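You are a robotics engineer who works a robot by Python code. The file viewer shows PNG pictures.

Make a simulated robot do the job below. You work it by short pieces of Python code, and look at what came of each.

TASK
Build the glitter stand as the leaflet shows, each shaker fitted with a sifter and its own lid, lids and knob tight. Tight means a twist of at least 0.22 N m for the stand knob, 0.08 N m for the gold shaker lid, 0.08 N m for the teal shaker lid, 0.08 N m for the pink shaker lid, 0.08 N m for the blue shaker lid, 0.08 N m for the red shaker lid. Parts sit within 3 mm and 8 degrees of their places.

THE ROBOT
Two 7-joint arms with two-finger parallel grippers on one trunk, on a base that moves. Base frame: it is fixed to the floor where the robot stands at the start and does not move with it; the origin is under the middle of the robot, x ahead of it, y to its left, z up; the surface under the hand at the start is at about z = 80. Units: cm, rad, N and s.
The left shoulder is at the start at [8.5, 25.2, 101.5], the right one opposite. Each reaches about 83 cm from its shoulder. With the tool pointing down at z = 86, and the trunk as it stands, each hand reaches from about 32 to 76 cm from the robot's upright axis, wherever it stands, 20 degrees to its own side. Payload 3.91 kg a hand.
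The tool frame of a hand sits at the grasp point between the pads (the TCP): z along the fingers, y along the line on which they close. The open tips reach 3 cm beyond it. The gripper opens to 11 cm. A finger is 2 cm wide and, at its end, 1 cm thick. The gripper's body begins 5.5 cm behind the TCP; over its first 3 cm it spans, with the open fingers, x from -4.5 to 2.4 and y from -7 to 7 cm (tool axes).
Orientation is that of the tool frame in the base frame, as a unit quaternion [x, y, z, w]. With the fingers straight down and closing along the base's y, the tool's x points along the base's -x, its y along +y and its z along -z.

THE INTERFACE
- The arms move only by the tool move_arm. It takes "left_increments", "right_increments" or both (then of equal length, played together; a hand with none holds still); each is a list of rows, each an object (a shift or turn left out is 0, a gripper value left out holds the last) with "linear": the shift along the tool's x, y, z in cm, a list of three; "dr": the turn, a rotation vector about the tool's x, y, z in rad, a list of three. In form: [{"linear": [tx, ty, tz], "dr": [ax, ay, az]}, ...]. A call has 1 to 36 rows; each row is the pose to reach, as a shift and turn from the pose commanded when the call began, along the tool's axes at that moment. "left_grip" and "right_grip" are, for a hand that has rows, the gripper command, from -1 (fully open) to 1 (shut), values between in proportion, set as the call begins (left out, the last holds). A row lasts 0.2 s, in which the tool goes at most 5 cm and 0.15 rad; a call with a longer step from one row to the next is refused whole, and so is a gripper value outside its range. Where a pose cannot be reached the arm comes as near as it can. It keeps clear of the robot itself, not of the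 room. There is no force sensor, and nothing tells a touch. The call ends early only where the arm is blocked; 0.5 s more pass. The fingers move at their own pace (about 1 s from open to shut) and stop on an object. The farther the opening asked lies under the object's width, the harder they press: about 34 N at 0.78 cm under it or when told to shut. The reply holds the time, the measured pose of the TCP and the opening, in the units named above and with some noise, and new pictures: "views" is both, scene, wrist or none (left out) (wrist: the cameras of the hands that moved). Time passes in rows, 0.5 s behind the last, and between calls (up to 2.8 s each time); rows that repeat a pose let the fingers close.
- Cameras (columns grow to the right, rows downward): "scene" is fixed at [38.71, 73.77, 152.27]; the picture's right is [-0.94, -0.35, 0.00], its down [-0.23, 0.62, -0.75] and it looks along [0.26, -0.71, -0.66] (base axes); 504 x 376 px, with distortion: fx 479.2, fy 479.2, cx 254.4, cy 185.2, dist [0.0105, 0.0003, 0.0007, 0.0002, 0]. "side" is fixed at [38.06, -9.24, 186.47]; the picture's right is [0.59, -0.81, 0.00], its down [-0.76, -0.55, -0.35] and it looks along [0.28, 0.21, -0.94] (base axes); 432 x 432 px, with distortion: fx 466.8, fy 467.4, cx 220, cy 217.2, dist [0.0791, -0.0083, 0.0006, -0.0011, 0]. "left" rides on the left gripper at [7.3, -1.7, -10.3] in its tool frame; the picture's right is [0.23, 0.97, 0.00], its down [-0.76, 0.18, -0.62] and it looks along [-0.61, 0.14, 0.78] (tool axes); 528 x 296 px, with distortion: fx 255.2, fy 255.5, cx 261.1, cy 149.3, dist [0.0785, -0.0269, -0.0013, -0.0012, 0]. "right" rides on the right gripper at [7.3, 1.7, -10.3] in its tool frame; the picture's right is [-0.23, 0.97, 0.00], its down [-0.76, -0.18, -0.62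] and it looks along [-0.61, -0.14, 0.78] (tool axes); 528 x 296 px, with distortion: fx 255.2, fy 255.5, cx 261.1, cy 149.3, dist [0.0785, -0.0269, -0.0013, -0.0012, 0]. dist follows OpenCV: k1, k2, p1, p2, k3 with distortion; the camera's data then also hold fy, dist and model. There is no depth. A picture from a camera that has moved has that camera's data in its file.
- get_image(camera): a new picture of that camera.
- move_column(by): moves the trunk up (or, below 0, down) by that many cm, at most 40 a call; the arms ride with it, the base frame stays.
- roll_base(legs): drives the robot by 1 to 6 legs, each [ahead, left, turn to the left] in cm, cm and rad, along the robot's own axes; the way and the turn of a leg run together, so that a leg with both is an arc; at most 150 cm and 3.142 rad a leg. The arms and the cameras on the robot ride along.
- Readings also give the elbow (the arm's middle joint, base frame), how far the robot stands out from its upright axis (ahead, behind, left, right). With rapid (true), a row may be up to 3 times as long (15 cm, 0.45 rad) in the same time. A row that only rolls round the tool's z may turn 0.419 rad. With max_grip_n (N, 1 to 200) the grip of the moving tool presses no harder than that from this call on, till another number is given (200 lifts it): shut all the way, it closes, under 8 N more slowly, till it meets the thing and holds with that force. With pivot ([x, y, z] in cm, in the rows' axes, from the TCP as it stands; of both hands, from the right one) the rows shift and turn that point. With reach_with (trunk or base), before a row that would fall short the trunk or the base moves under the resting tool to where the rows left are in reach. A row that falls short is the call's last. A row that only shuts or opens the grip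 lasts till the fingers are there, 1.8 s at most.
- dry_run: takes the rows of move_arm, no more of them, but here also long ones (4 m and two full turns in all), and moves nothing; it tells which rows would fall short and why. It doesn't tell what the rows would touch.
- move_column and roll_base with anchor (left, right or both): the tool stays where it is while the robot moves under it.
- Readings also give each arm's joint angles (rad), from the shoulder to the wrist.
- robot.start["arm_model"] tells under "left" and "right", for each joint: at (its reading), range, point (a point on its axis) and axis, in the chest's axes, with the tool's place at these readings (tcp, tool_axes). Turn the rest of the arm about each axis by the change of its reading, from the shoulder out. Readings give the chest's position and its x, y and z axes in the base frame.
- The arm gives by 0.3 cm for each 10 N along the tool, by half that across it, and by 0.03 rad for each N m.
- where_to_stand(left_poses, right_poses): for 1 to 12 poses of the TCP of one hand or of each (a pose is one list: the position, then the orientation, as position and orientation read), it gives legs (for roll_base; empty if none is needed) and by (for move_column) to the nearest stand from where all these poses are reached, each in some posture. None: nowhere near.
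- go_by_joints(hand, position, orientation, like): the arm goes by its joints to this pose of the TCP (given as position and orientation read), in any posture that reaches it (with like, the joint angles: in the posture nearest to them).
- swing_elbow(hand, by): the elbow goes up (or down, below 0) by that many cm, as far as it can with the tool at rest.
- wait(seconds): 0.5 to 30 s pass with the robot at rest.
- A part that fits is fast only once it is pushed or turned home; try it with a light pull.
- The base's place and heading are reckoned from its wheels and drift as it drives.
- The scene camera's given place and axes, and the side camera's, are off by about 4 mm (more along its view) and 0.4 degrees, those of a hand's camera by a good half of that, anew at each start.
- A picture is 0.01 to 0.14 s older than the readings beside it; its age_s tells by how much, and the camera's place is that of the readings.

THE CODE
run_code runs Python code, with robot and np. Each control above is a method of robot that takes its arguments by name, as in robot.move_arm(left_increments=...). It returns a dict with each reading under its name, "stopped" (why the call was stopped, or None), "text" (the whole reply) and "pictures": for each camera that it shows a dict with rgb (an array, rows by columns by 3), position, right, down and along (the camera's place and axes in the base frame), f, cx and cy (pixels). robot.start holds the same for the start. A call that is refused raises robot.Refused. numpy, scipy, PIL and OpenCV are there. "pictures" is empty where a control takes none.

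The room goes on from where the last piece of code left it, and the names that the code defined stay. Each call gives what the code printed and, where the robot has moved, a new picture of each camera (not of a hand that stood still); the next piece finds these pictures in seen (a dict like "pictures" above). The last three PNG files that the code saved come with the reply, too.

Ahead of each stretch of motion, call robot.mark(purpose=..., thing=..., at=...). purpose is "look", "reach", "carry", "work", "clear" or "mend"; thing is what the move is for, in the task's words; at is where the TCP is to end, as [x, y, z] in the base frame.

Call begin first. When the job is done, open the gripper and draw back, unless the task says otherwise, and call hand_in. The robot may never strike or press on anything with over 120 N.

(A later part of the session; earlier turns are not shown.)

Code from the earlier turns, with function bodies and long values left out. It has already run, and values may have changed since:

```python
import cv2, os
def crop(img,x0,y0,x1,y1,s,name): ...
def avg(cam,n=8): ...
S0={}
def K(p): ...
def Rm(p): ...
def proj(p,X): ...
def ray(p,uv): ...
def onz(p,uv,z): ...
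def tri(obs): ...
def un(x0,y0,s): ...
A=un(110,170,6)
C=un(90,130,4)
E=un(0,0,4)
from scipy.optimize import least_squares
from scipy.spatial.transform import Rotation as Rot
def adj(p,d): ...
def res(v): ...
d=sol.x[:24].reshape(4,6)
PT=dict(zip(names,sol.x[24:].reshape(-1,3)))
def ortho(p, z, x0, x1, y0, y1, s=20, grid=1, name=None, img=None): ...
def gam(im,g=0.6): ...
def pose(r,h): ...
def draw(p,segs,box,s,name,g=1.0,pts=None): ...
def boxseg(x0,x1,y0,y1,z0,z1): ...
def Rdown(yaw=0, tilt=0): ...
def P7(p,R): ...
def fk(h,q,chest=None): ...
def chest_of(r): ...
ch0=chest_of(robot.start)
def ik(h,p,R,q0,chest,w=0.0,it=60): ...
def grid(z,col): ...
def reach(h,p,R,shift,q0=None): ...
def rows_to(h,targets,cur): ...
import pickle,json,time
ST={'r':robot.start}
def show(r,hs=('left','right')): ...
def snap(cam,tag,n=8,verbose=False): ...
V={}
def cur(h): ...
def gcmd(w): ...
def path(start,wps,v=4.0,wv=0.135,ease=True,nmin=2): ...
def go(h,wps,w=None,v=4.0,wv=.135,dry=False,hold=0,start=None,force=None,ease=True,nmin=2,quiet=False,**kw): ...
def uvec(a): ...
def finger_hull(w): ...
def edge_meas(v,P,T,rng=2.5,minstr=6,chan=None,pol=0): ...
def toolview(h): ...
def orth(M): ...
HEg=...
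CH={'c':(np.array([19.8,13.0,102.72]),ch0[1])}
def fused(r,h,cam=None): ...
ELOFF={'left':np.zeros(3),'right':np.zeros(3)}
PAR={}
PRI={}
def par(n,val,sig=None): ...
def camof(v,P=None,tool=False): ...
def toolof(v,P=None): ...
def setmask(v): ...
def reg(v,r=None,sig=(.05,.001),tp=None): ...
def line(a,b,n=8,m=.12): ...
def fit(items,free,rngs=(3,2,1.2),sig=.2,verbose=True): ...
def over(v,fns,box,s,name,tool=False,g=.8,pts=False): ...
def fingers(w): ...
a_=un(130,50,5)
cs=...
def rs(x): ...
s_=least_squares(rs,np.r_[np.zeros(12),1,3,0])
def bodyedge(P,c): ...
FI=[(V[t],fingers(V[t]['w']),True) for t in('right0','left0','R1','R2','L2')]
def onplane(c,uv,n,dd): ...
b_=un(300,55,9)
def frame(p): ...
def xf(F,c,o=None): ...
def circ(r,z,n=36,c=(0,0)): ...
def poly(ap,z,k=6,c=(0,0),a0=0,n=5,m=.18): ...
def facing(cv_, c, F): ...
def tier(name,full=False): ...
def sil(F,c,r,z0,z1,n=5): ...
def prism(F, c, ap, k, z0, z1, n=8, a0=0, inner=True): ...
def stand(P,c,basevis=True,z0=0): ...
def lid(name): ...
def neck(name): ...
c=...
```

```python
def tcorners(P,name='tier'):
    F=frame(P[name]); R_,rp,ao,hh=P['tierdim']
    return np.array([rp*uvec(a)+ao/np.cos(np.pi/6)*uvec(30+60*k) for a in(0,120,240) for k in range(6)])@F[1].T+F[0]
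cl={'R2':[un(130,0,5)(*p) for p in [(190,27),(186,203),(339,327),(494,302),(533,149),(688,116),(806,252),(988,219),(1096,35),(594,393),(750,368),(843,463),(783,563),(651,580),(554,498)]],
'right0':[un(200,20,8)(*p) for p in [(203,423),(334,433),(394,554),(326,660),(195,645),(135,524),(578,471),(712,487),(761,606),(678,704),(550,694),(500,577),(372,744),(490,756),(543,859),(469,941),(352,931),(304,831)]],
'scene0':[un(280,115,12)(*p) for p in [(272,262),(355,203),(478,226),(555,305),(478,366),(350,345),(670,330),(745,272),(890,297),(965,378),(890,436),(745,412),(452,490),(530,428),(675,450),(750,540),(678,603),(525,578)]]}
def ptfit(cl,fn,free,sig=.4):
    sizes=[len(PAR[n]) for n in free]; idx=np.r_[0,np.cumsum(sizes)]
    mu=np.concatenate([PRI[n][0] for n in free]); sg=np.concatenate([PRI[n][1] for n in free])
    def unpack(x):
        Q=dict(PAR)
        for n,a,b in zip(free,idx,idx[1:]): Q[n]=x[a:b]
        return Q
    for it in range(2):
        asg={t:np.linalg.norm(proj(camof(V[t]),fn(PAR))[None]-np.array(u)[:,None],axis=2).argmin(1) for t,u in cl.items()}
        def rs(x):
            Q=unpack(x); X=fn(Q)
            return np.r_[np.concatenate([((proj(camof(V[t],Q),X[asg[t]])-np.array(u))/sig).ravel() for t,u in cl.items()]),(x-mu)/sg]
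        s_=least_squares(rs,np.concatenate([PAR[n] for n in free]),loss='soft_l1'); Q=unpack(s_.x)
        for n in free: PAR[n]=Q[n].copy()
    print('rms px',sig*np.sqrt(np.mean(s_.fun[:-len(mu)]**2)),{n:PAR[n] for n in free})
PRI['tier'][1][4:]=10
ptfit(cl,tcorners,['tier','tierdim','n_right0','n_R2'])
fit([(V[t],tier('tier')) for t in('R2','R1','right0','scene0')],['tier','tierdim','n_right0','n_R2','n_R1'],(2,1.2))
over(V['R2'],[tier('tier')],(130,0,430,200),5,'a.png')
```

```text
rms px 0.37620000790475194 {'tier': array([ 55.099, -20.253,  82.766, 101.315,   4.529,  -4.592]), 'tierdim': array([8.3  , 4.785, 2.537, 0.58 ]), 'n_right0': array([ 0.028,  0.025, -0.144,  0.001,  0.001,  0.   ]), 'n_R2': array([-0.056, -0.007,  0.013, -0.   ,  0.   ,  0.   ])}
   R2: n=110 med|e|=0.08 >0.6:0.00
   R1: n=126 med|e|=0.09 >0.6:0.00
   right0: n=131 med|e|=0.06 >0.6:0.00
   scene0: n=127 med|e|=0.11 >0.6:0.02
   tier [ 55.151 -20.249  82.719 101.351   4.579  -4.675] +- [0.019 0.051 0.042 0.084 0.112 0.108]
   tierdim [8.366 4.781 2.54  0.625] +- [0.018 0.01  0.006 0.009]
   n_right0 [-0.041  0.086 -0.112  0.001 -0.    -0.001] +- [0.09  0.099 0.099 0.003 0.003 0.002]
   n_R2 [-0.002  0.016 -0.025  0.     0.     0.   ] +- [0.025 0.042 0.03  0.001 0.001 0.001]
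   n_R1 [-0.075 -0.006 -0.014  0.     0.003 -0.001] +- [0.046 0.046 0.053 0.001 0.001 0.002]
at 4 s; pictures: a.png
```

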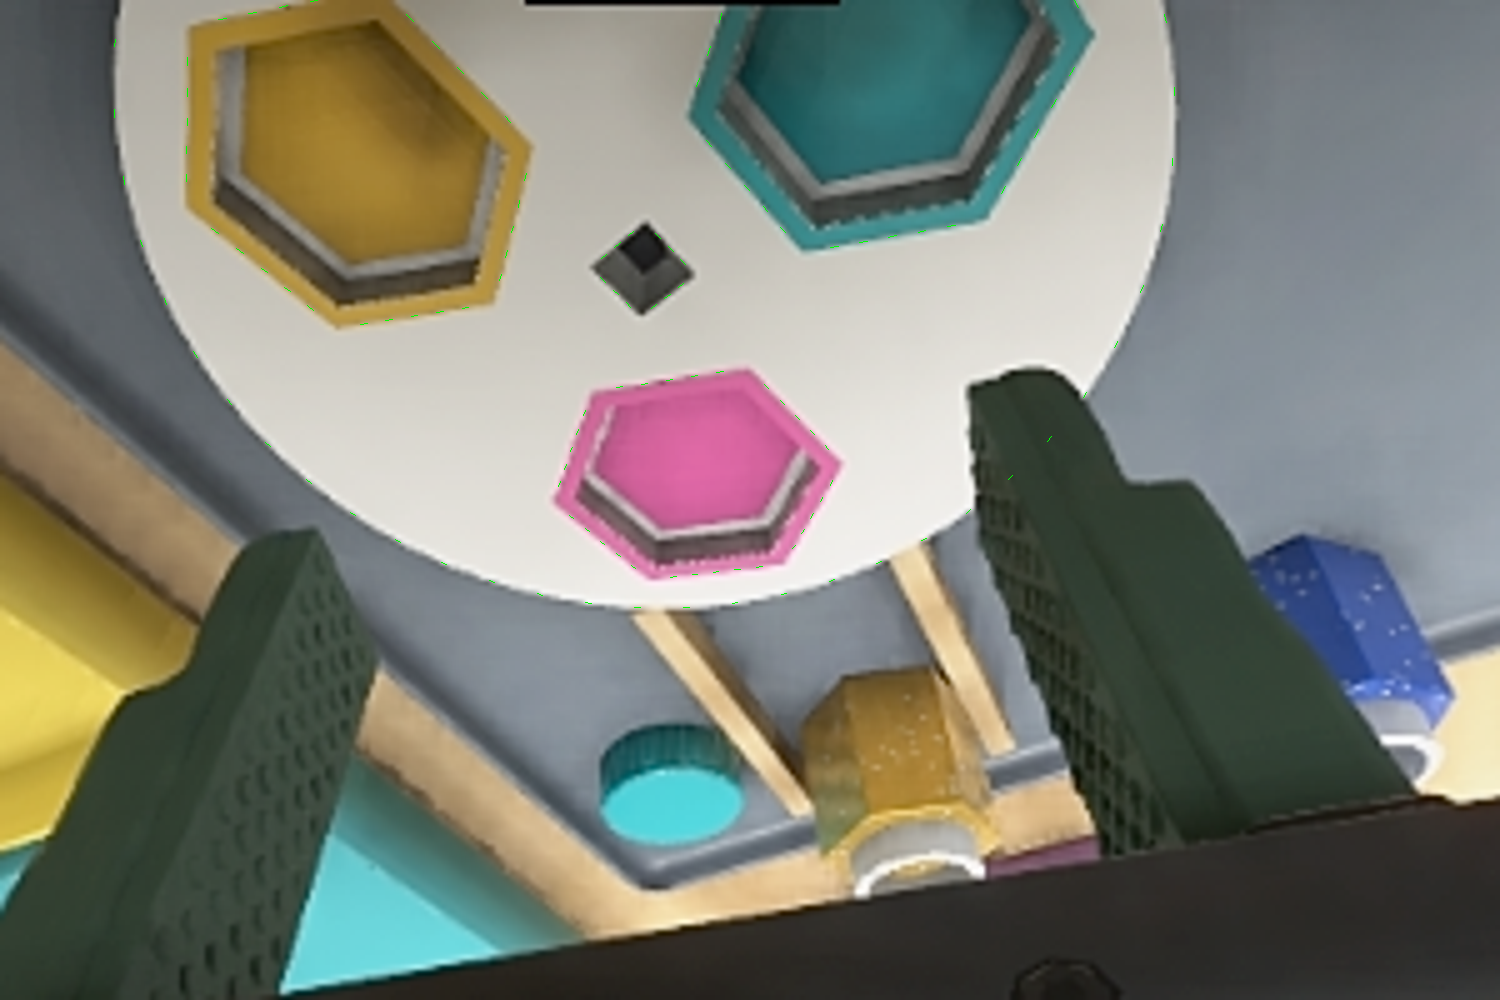

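```python
par('pock',[2.17,2.17,.55,2.0,.9,1.4],[.2,.3,.3,.3,.4,.4])  # a0, a1,d1, a2,d2, thickness
def pockets(name,cs=None,dim='tierdim',thr=-.25):
    def fn(P,c):
        F=frame(P[name]); rp=P[dim][1]; a0,a1,d1,a2,d2,th=P['pock']; o=[]
        for cc in ([rp*uvec(a)[:2] for a in(0,120,240)] if cs is None else [rp*uvec(a)[:2] for a in cs]):
            for ap,z in((a0,0),(a1,-d1),(a2,-d2)):
                k=xf(F,poly(ap,z,6,cc,m=.25),{'rng':1.5}); k[2]['vis']=facing(k,c,F)<thr; o.append(k)
        return o
    return fn
def tierbottom(P,c):
    F=frame(P['tier']); k=xf(F,circ(P['tierdim'][0],-P['pock'][5],60)); k[2]['vis']=facing(k,c,F)>.4
    return [k]
over(V['R2'],[pockets('tier',thr=-.05)],(160,0,360,120),8,'a.png')
fit([(V['R2'],pockets('tier',thr=-.1)),(V['R1'],pockets('tier',thr=-.45)),(V['scene0'],pockets('tier',thr=-.5)),(V['scene0'],tierbottom)],['pock'],(1.5,1.2,1.))
over(V['R2'],[pockets('tier',thr=-.05)],(160,0,360,120),8,'b.png')
over(V['scene0'],[pockets('tier'),tierbottom,tier('tier')],(285,120,375,180),16,'c.png')
```

```text
R2: n=124 med|e|=0.14 >0.6:0.10
   R1: n=30 med|e|=0.20 >0.6:0.33
   scene0: n=60 med|e|=0.48 >0.6:0.43
   scene0: n=19 med|e|=0.07 >0.6:0.11
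   pock [2.128 2.33  0.81  1.894 0.797 1.182] +- [0.007 0.021 0.035 0.015 0.029 0.033]
at 4 s; pictures: a.png, b.png, c.png
```

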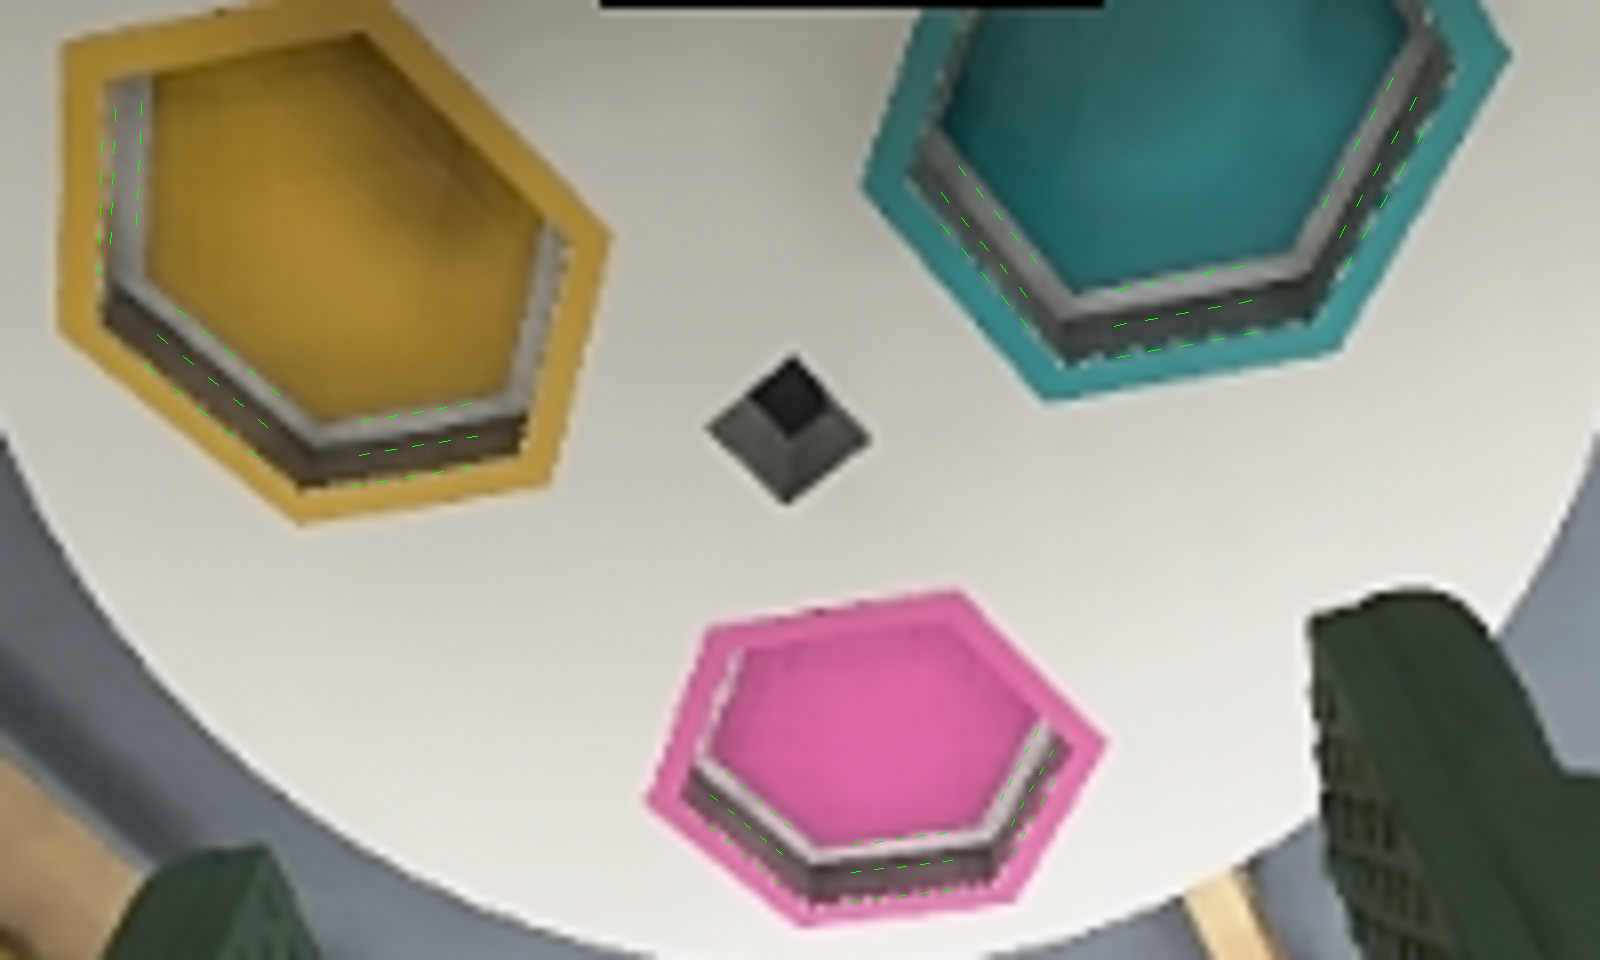

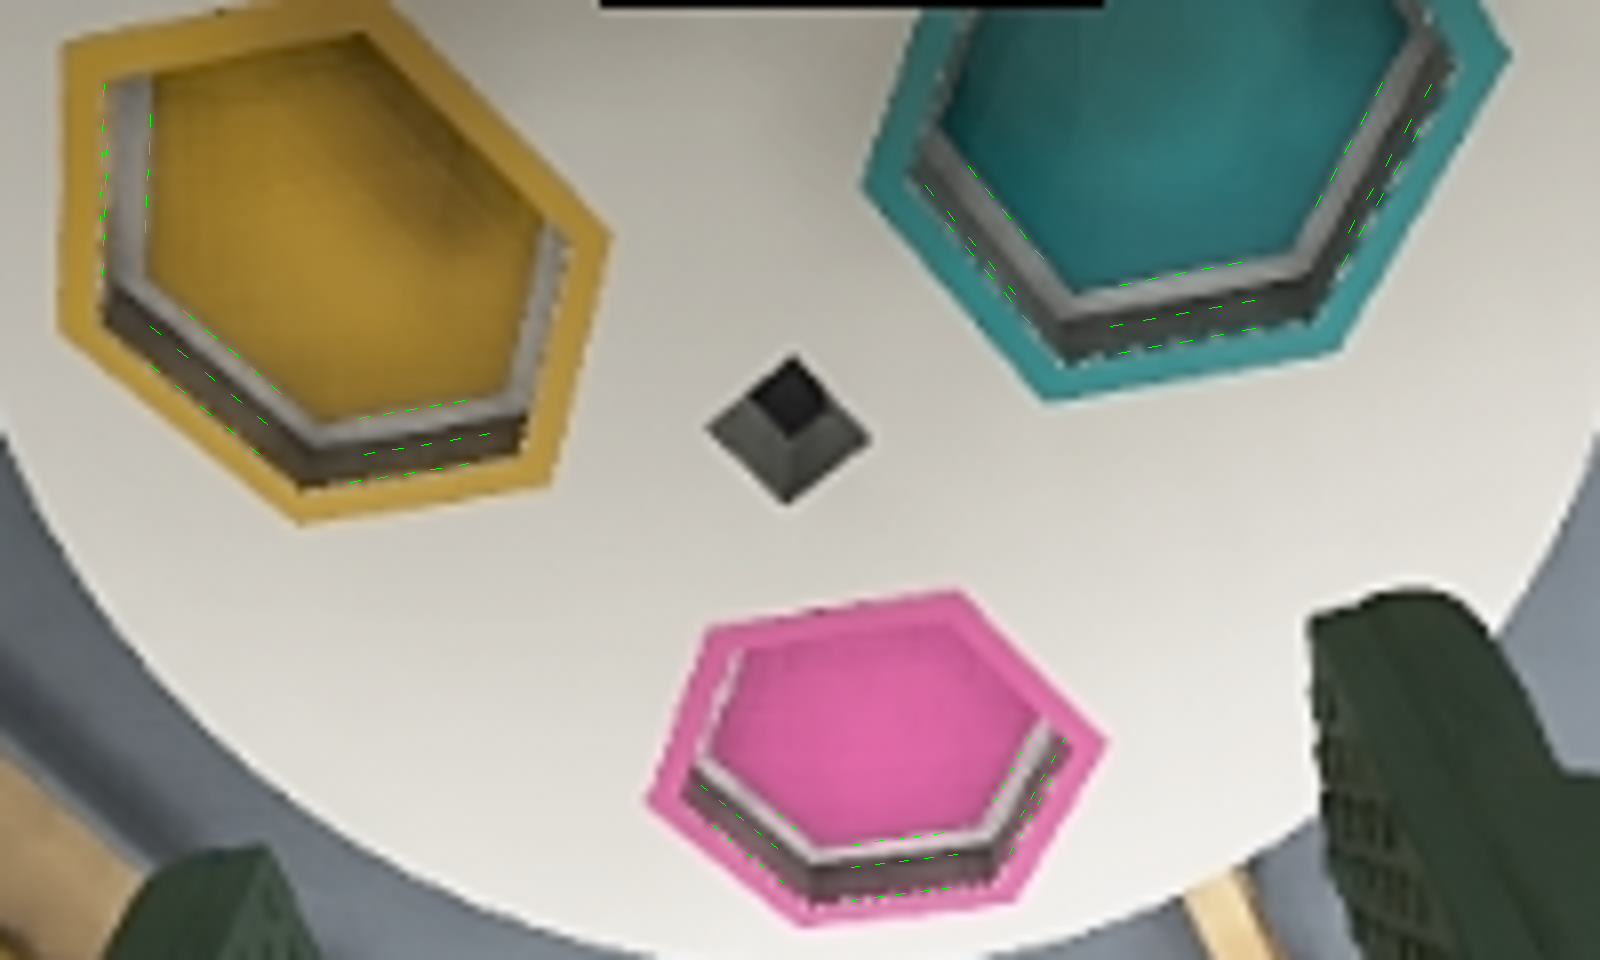

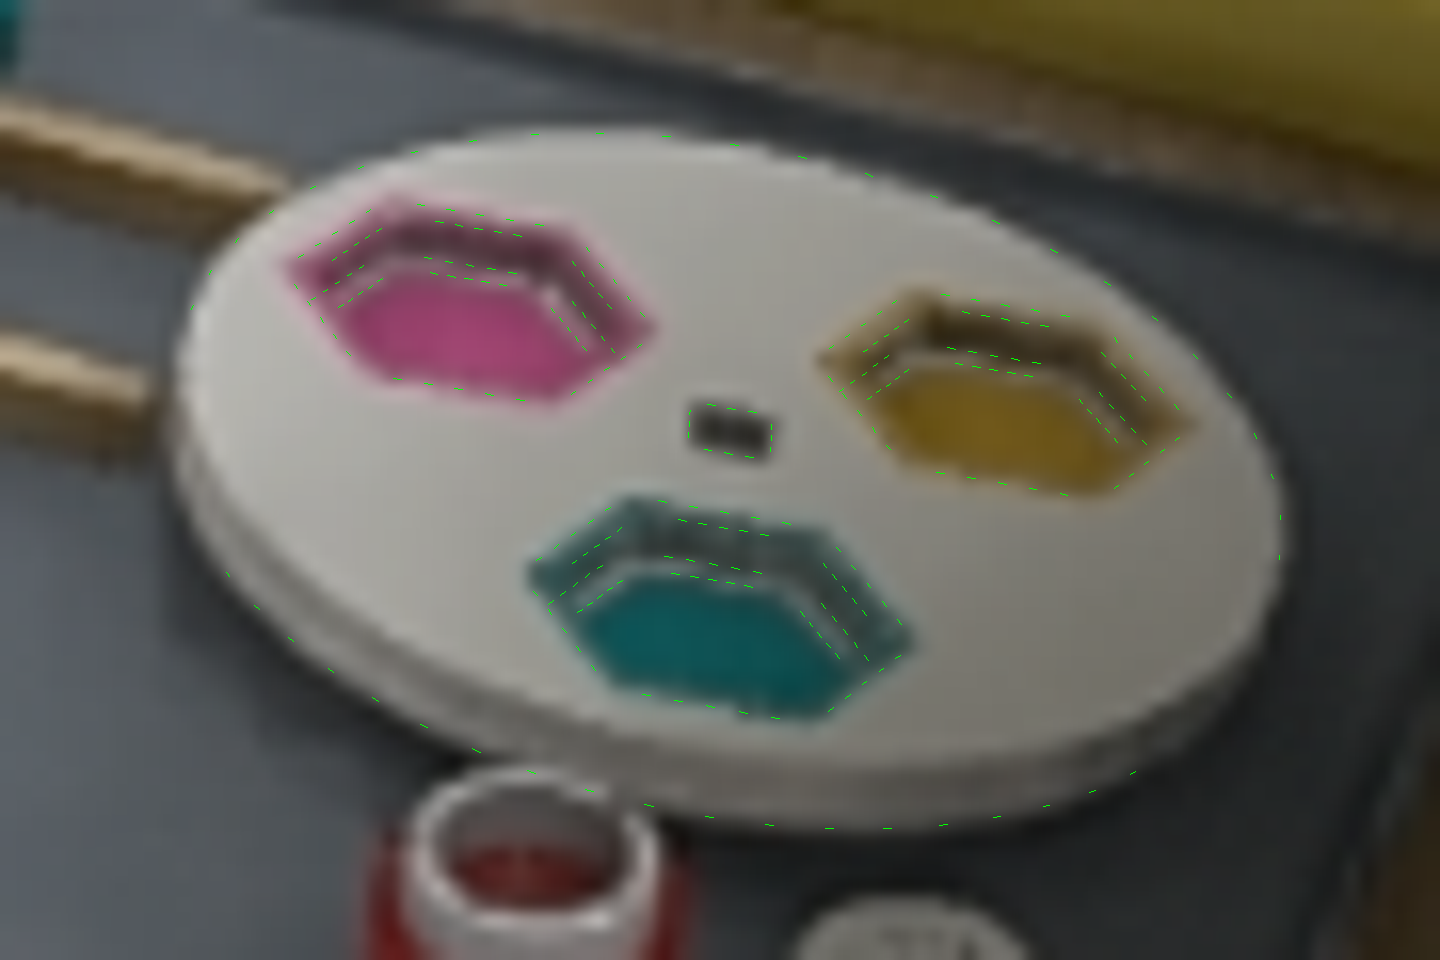

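```python
PAR['pock'][:]=[2.15,2.15,.8,1.9,.8,1.2]
sd=snap('side','side2',4); sc=snap('scene','scene2',4)
tp,tR=toolof(V['R2']); cm=camof(V['R2'])['position']
sg2=boxseg(-2.4,2.4,-5.6,5.6,-11,-5.5)
draw(camof(sd),[(s@tR.T+tp,(255,0,0)) for s in sg2[:2]]+[s+cm for s in boxseg(-.3,.3,-.3,.3,-.3,.3)],(220,330,350,432),10,'a.png',.5)
# stand fit from clicked points
def spts(P):
    F=frame(P['stand']); Rb,hw,H,rs_,Hs=P['standdim']
    return np.array([[0,0,Hs]]+[[hw*a,hw*b,z] for z in(0,H) for a in(1,-1) for b in(1,-1)])@F[1].T+F[0]
u=un(0,0,5)
Xs,_=tri([(camof(V['L2']),u(333,313)),(camof(V['left0']),E(784,711)),(camof(V['side0']),C(296,409)),(camof(V['scene0']),A(1010,285))]); print(Xs,_)
PAR['stand'][:2]=Xs[:2]; PAR['standdim'][4]=Xs[2]-PAR['stand'][2]; PAR['standdim'][1]=.55
over(V['L2'],[stand],(40,0,190,90),10,'b.png')
over(V['scene0'],[stand],(225,205,330,310),10,'c.png')
```

```text
[55.798 18.437 94.642] [array([-0.88, -0.6 ]), array([-0.69, -0.05]), array([-0.24, -0.43]), array([-0.18,  0.45])]
at 4 s; pictures: a.png, b.png, c.png
```

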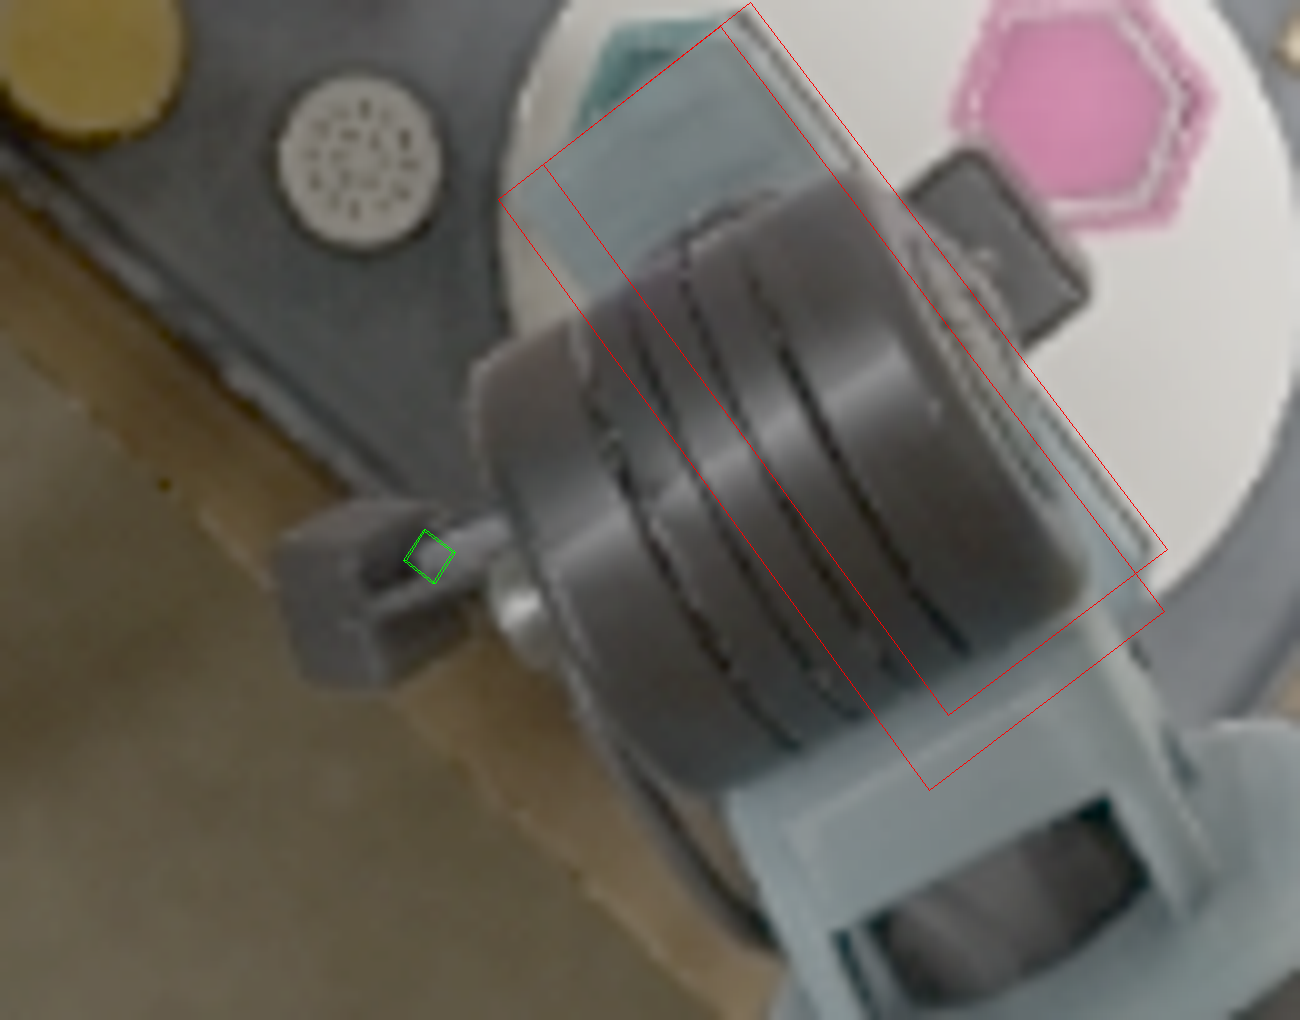

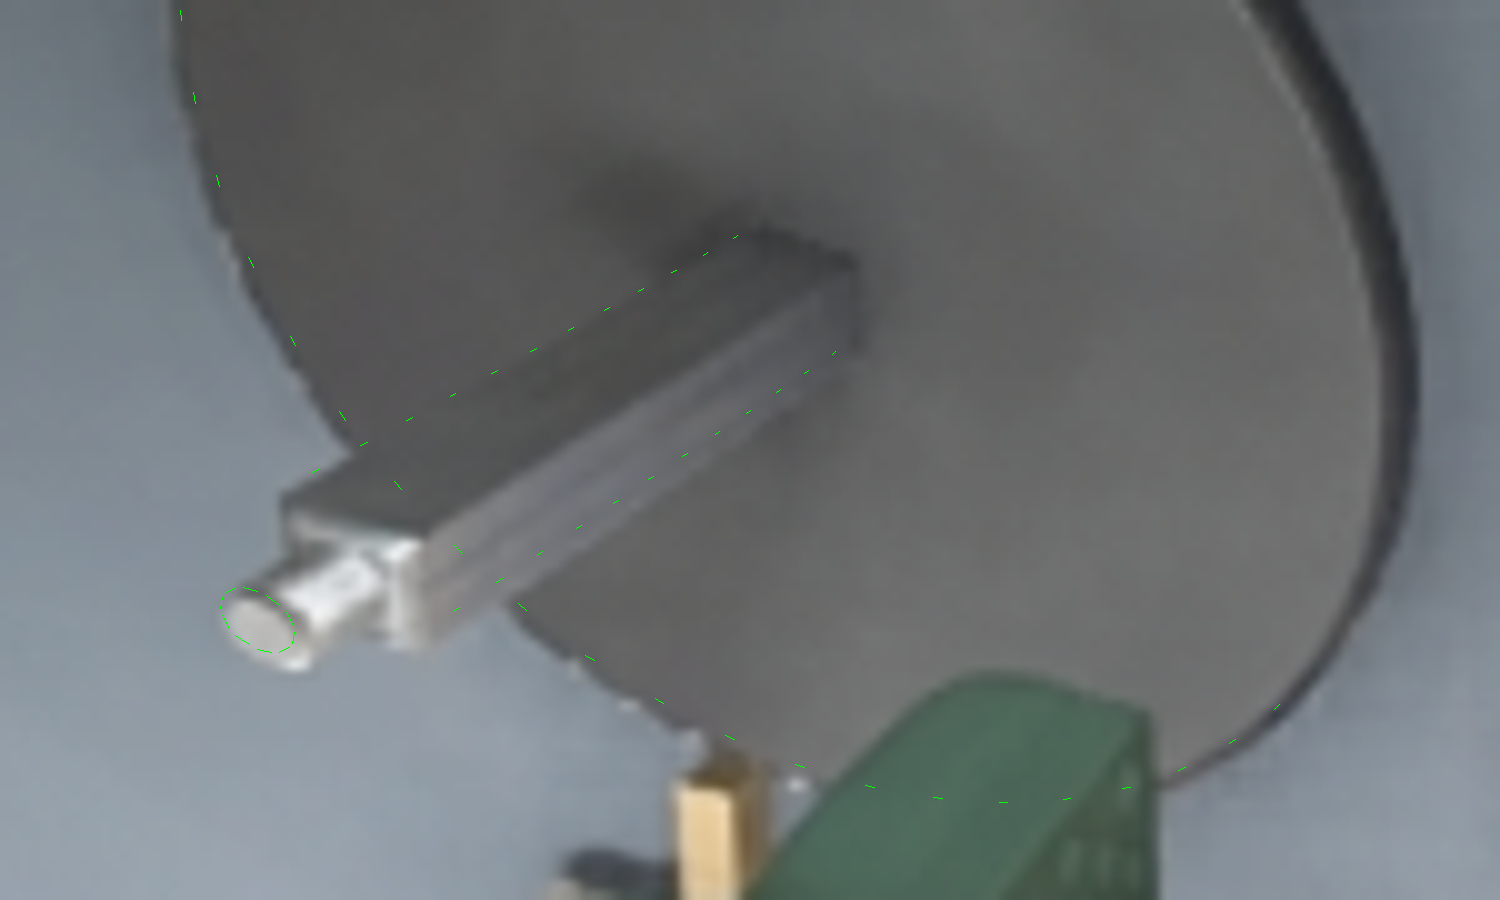

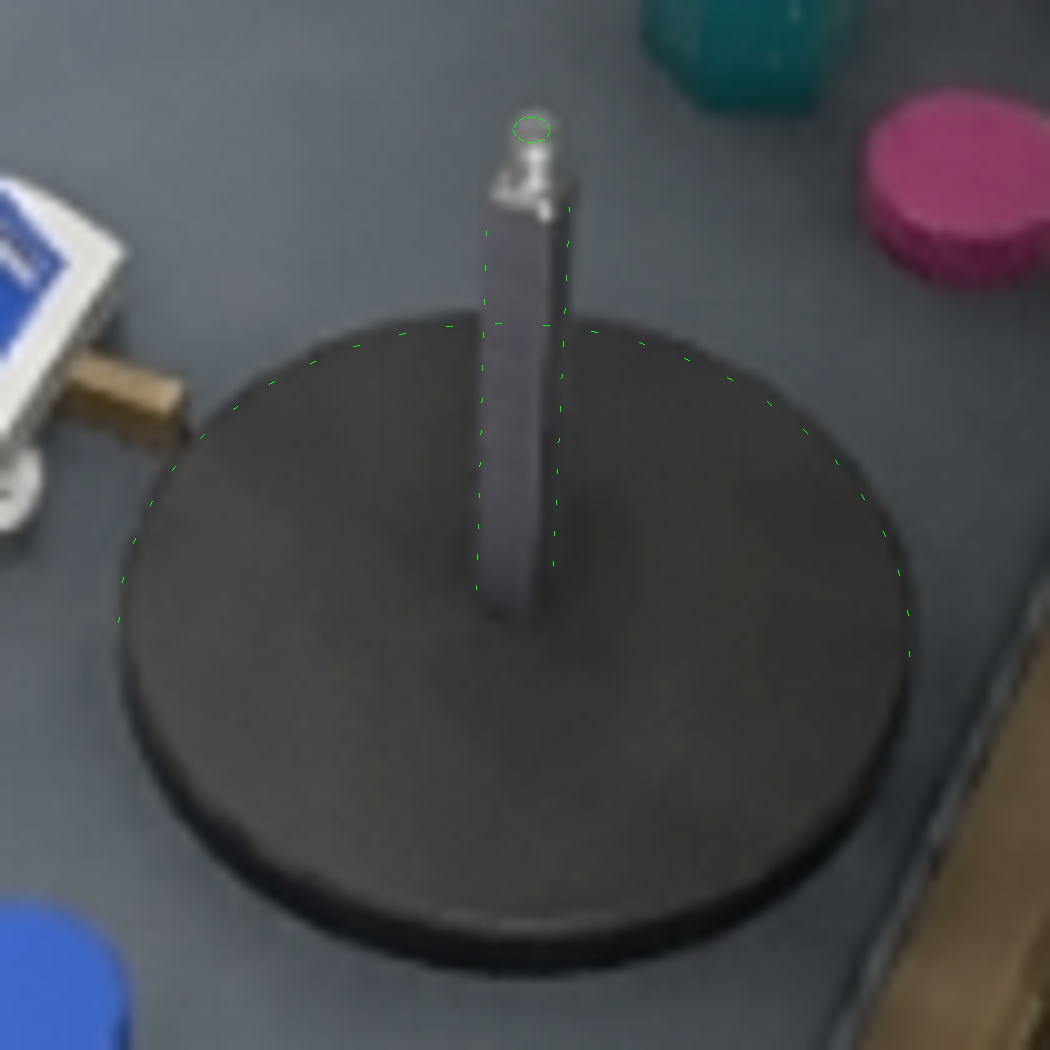

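```python
u=un(40,0,10); us=un(225,205,10)
cl={'L2':[u(260,622),u(278,499),u(428,540),u(426,646),u(757,226),u(858,258),u(860,355)],'scene0':[us(535,124),us(480,605),us(533,618)],'side0':[C(296,409)],'left0':[E(784,711)]}
ptfit(cl,spts,['stand','standdim'])
par('basethk',[1.3],.3)
def stand(P,c,basevis=True,z0=0,stud=True):
    F=frame(P['stand']); Rb,hw,H,rs_,Hs=P['standdim']; o=[]
    if basevis:
        k=xf(F,circ(Rb,0,48)); k[2].update(vis=facing(k,c,F)<-.02,minstr=4); o.append(k)
        k=xf(F,circ(Rb,P['floor'][0]-P['stand'][2],48)); k[2].update(vis=facing(k,c,F)>.3,minstr=4,w=.5); o.append(k)
    o+=prism(F,c,hw,4,z0+.3,H-.2,12,inner=True)
    if stud: o+=[k[:2]+({'rng':1.5,'w':.7},) for k in sil(F,c,rs_,H+.55,Hs-.1,3)]+[xf(F,circ(rs_,Hs,10),{'rng':1.5,'w':.4})]
    return o
def multi(*fns): return lambda P,c:[k for f in fns for k in f(P,c)]
PAR['floor'][0]=80.55
IT=[(V['R2'],multi(tier('tier'),lid('teallid'))),
(V['R1'],multi(tier('tier'),neck('red'),neck('teal'),neck('blue'),neck('gold'),lambda P,c:stand(P,c)[:1])),
(V['right0'],multi(tier('tier'),lid('teallid'),lid('goldlid'),lid('pinklid'),neck('red'),stand)),
(V['left0'],multi(lid('goldlid'),lid('redlid'),lid('bluelid'),neck('red'),stand)),
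(V['L2'],multi(stand,lid('redlid'),lid('bluelid'),neck('pink'))),
(V['scene0'],multi(tier('tier'),stand,*[lid(k+'lid') for k in('blue','red','gold','pink')],*[neck(k) for k in('pink','teal','red','blue','gold')])),
(V['side0'],multi(lambda P,c:tier('tier')(P,c)[1:3],stand,*[lid(k+'lid') for k in('blue','red','gold','pink','teal')],*[neck(k) for k in('pink','teal','red','blue','gold')]))]
objs=['tier','tierdim','stand','standdim','floor','liddim','shdim','pink','teal','red','blue','gold']+[k+'lid' for k in('blue','red','gold','pink','teal')]
t0=time.time()
PRI['fing']=(np.array([1,2.93,0.]),np.array([.1,.05,.1]))
fit(IT+FI,objs+['he_left','he_right','fing','cam_scene','cam_side']+['n_'+t for t in('R2','R1','right0','left0','L2')],(1.8,1.2))
print(time.time()-t0)
over(V['L2'],[stand],(40,0,190,90),10,'b.png',pts=True)
over(V['scene0'],[IT[5][1]],(140,170,350,345),7,'c.png')
```

```text
rms px 0.5436207694665218 {'stand': array([55.797, 18.527, 82.455, -5.985]), 'standdim': array([ 7.4  ,  0.585, 10.747,  0.3  , 12.259])}
   R2: n=135 med|e|=0.09 >0.6:0.00
   R1: n=275 med|e|=0.11 >0.6:0.01
   right0: n=280 med|e|=0.10 >0.6:0.04
   left0: n=170 med|e|=0.11 >0.6:0.02
   L2: n=119 med|e|=0.16 >0.6:0.05
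   scene0: n=483 med|e|=0.14 >0.6:0.05
   side0: n=405 med|e|=0.10 >0.6:0.01
   right0: n=49 med|e|=0.08 >0.6:0.00
   left0: n=47 med|e|=0.13 >0.6:0.00
   R1: n=50 med|e|=0.07 >0.6:0.00
   R2: n=50 med|e|=0.11 >0.6:0.04
   L2: n=51 med|e|=0.12 >0.6:0.00
   tier [ 55.2   -20.27   82.722 101.385   4.588  -4.649] +- [0.054 0.053 0.085 0.089 0.116 0.118]
   tierdim [8.388 4.793 2.546 0.627] +- [0.019 0.011 0.006 0.009]
   stand [55.886 18.426 81.913 -6.551] +- [0.051 0.045 0.094 0.752]
   standdim [ 7.502  0.598 11.8    0.268 12.797] +- [0.022 0.006 0.5   0.015 0.072]
   floor [80.599] +- [0.091]
   liddim [2.003 1.663] +- [0.011 0.042]
   shdim [5.652 1.708 1.339 2.05  4.6  ] +- [0.038 0.008 0.005 0.2   0.4  ]
   pink [77.074 20.117 -0.   ] +- [ 0.077  0.055 40.   ]
   teal [56.388  1.218  0.   ] +- [ 0.049  0.039 40.   ]
   red [54.587 -5.418  0.   ] +- [ 0.048  0.04  40.   ]
   blue [ 74.133 -12.153  -0.   ] +- [ 0.072  0.053 40.   ]
   gold [ 72.828 -22.654   0.   ] +- [ 0.074  0.064 40.   ]
   bluelid [61.184 30.02 ] +- [0.063 0.058]
   redlid [52.89  30.915] +- [0.056 0.056]
   goldlid [48.417 -3.727] +- [0.048 0.043]
   pinklid [50.791  4.452] +- [0.051 0.044]
   teallid [ 71.268 -28.883] +- [0.083 0.075]
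   he_left [ 0.144 -0.106  0.174 -0.    -0.001 -0.001] +- [0.026 0.038 0.05  0.002 0.002 0.001]
   he_right [-0.136  0.244  0.129 -0.002  0.001 -0.001] +- [0.022 0.036 0.052 0.001 0.001 0.001]
   fing [0.971 2.939 0.061] +- [0.004 0.047 0.014]
   cam_scene [-0.22  -0.289 -0.093  0.004  0.01   0.002] +- [0.122 0.125 0.145 0.001 0.001 0.001]
   cam_side [ 0.074  0.083 -0.2    0.001  0.001 -0.003] +- [0.175 0.201 0.131 0.002 0.002 0.001]
   n_R2 [ 0.034  0.002 -0.016  0.    -0.     0.001] +- [0.04  0.043 0.041 0.001 0.001 0.001]
   n_R1 [-0.062  0.014  0.025 -0.     0.001 -0.001] +- [0.044 0.043 0.044 0.001 0.001 0.001]
   n_right0 [-0.011  0.113 -0.031 -0.001 -0.    -0.001] +- [0.069 0.067 0.067 0.002 0.002 0.001]
   n_left0 [ 0.039  0.081 -0.068 -0.001 -0.    -0.001] +- [0.081 0.071 0.073 0.002 0.002 0.002]
   n_L2 [-0.003 -0.013 -0.004  0.     0.    -0.   ] +- [0.042 0.046 0.044 0.001 0.001 0.001]
25.077694416046143
at 4 s; pictures: b.png, c.png
```

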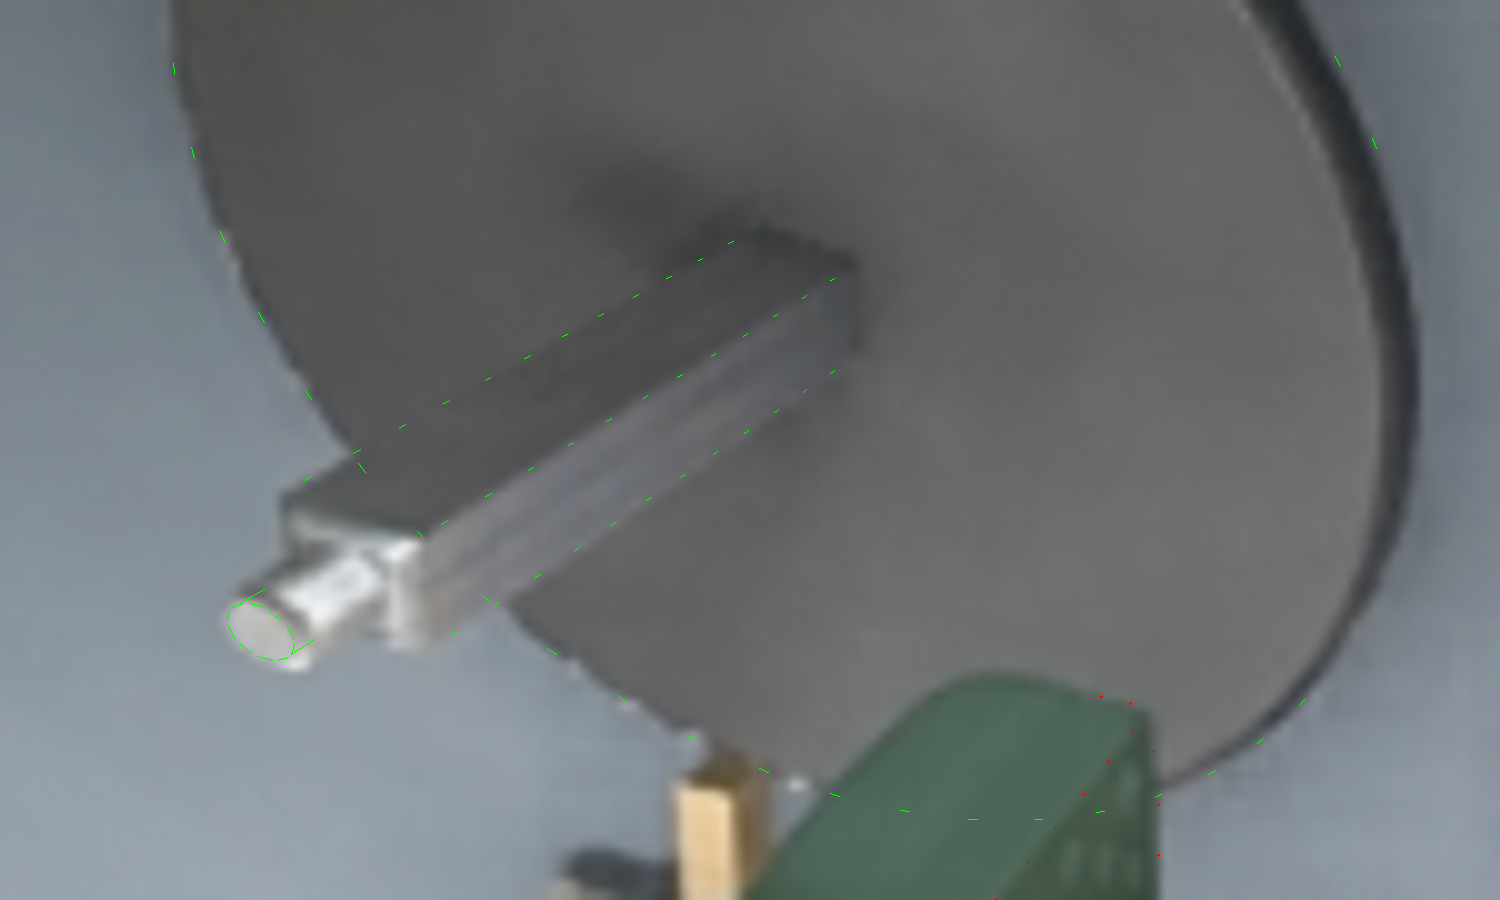

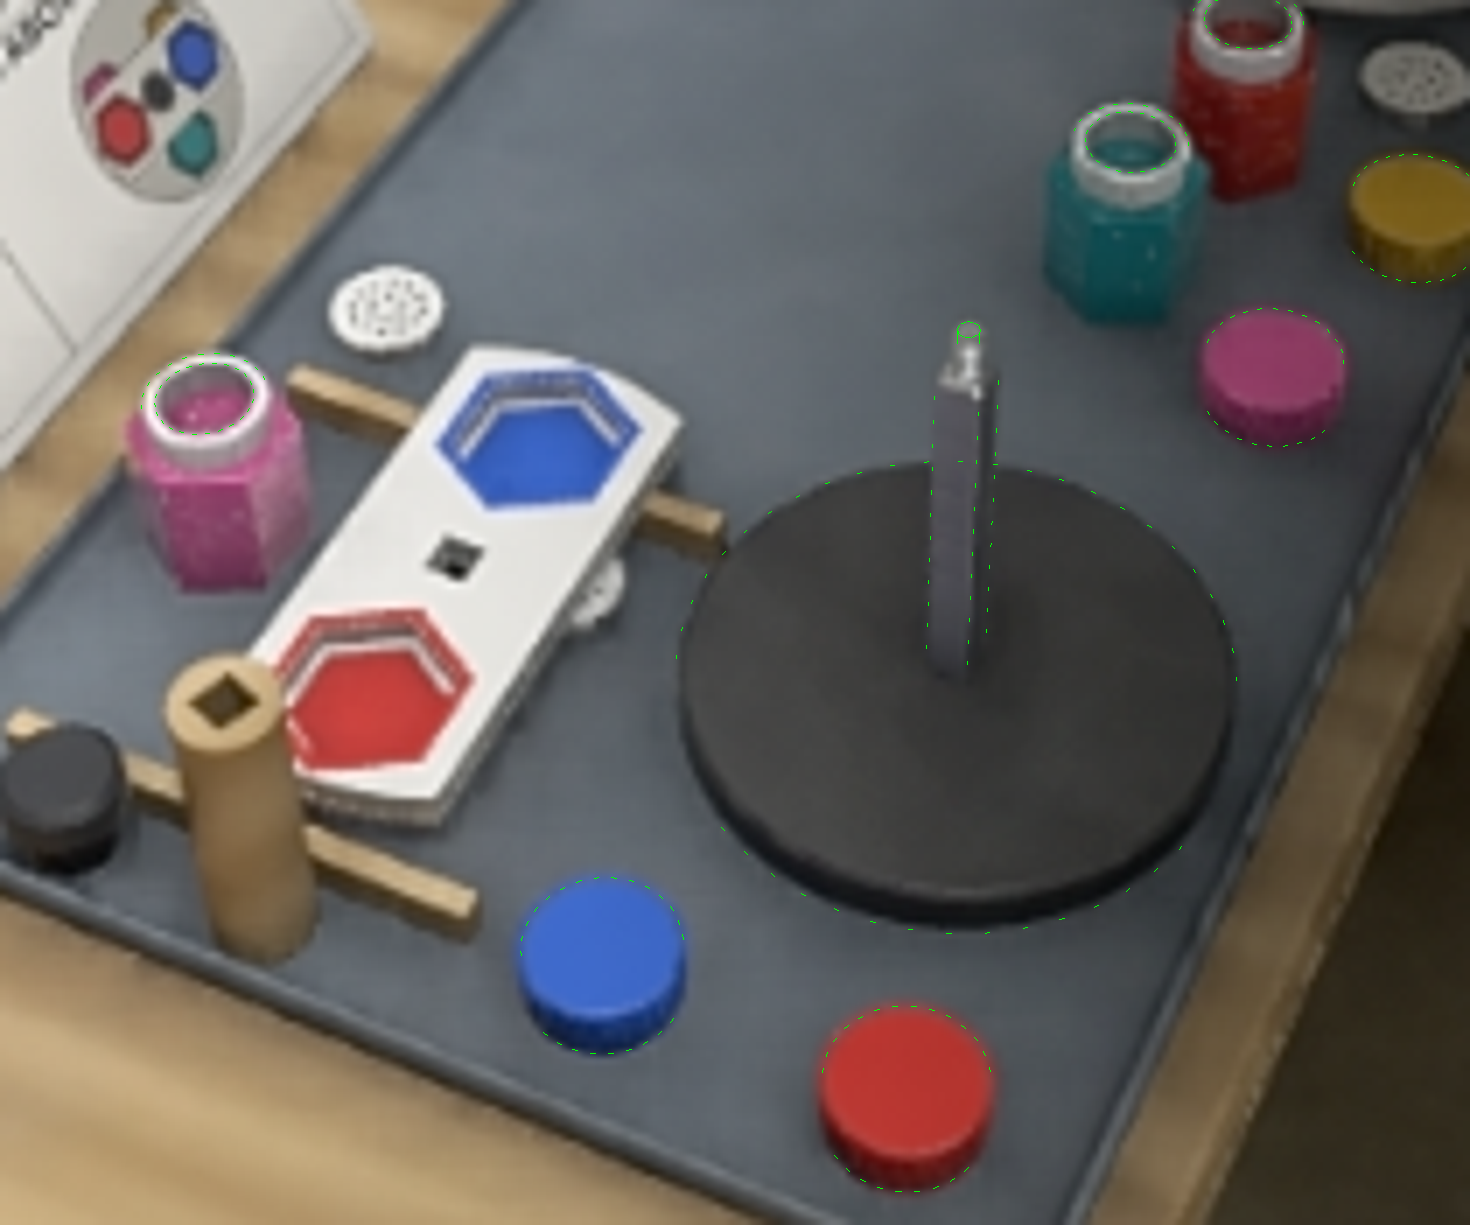

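```python
PAR['standdim'][2]=11.4
EST={'right':toolof(V['R2']),'left':toolof(V['L2'])}
TGT={}
HIST=[]
def cur(h): return EST[h]
def go(h,wps,w=None,v=4.0,wv=.135,dry=False,hold=0,start=None,force=None,ease=True,nmin=2,pts=None,**kw):
    st=cur(h) if start is None else start
    if pts is None: pts=path(st,wps,v,wv,ease,nmin)
    pts=list(pts)+[pts[-1]]*hold
    rows=rows_to(h,pts,st)
    if dry:
        t=robot.dry_run(**{h+'_increments':rows})['text']; print(len(rows),'rows:',t); return t
    a={h+'_increments':rows}
    if w is not None: a[h+'_grip']=gcmd(w)
    if force is not None: a['max_grip_n']=force
    r=robot.move_arm(**a,**kw); ST['r']=r; after(h,r,pts[-1],len(rows))
    return r
def after(h,r,tg,n=0):
    TGT[h]=(np.array(tg[0]),tg[1])
    cam=robot.get_image(camera=h)['pictures'][h]
    p,R,ps=fused(r,h,cam); EST[h]=(p,R)
    HIST.append((h,TGT[h],ps,R,r[h+'_joint angles']))
    print(f"t={r['time_s']} {h} rows={n} p={p} w={r[h+'_grip_width']} err={p-tg[0]} rot={Rot.from_matrix(R@tg[1].T).as_rotvec()} q={r[h+'_joint angles']} chest={r['chest position']}")
    ex=[l for l in r['text'].split('\n') if not l.startswith(('time_s','left_','right_','trunk travel','robot x','stands out','chest ','left joints allow','right joints allow'))]
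    if ex or r['stopped']: print('  !!',r['stopped'],ex)
def look(h,tag,n=8,sig=(.05,.001)):
    v=snap(h,tag,n); reg(v,sig=sig,tp=EST[h]); return v
def comp(F,G): return F[0]+F[1]@G[0],F[1]@G[1]
def inv(F): return -F[1].T@F[0],F[1].T
def mark(purpose,thing,at): robot.mark(purpose=purpose,thing=thing,at=[round(float(a),2) for a in at])
Rloc=Rdown(180,-6.5)
def tiergrasp(up): return (np.array([-PAR['tierdim'][1]/2,0,-.8+.11+.02+up])-3*Rloc[:,2],Rloc)
G=comp(frame(PAR['tier']),tiergrasp(2.2)); print(G)
go('right',[G],dry=True)
Ff=frame([55.886,18.426,96.5,180-6.5])
G2=comp(Ff,tiergrasp(0)); G3=(G2[0]-[0,0,13.4],G2[1])
print(robot.dry_run(right_increments=rows_to('right',[G,(G[0]+[0,0,10],G[1]),G2,G3],cur('right')))['text'])
```

```text
(array([ 55.381, -23.306,  87.033]), array([[-0.208,  0.976,  0.058],
       [ 0.962,  0.194,  0.19 ],
       [ 0.174,  0.095, -0.98 ]]))
10 rows: every row is in reach
every row is in reach
at 4 s; pictures: scene, side
```

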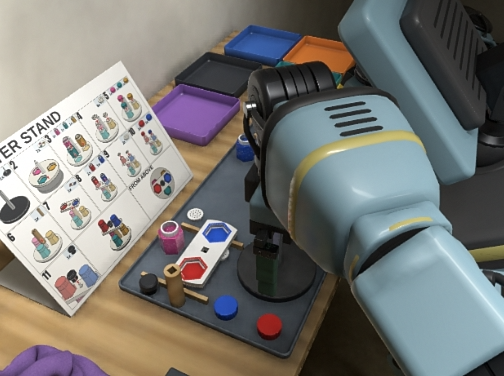

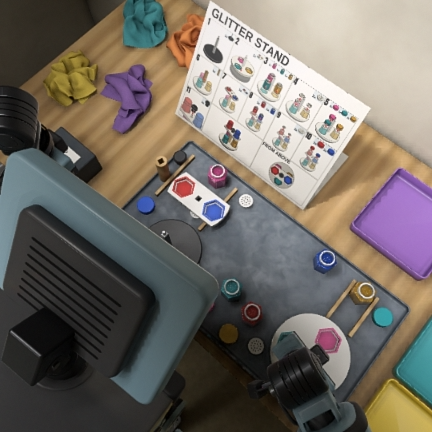

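```python
mark('reach','lower tier of the stand',comp(frame(PAR['tier']),tiergrasp(0))[0])
go('right',[G],w=7.0)
v=look('right','R3')
over(v,[tier('tier')],(80,0,480,220),4,'a.png')
fit([(v,tier('tier'))],['n_R3'],(3,1.5,1.2))
```

```text
t=6.5 right rows=10 p=[ 55.366 -23.173  86.963] w=6.99 err=[-0.015  0.133 -0.07 ] rot=[-0.007  0.001 -0.003] q=[2.349, 1.422, -1.609, 2.14, -1.382, 1.497, -1.049] chest=[19.89, 13.03, 102.51]
   R3: n=85 med|e|=0.10 >0.6:0.00
   n_R3 [-0.02  -0.122  0.053 -0.     0.    -0.001] +- [0.007 0.006 0.011 0.001 0.001 0.001]
at 6 s; pictures: scene, right, side, a.png
```

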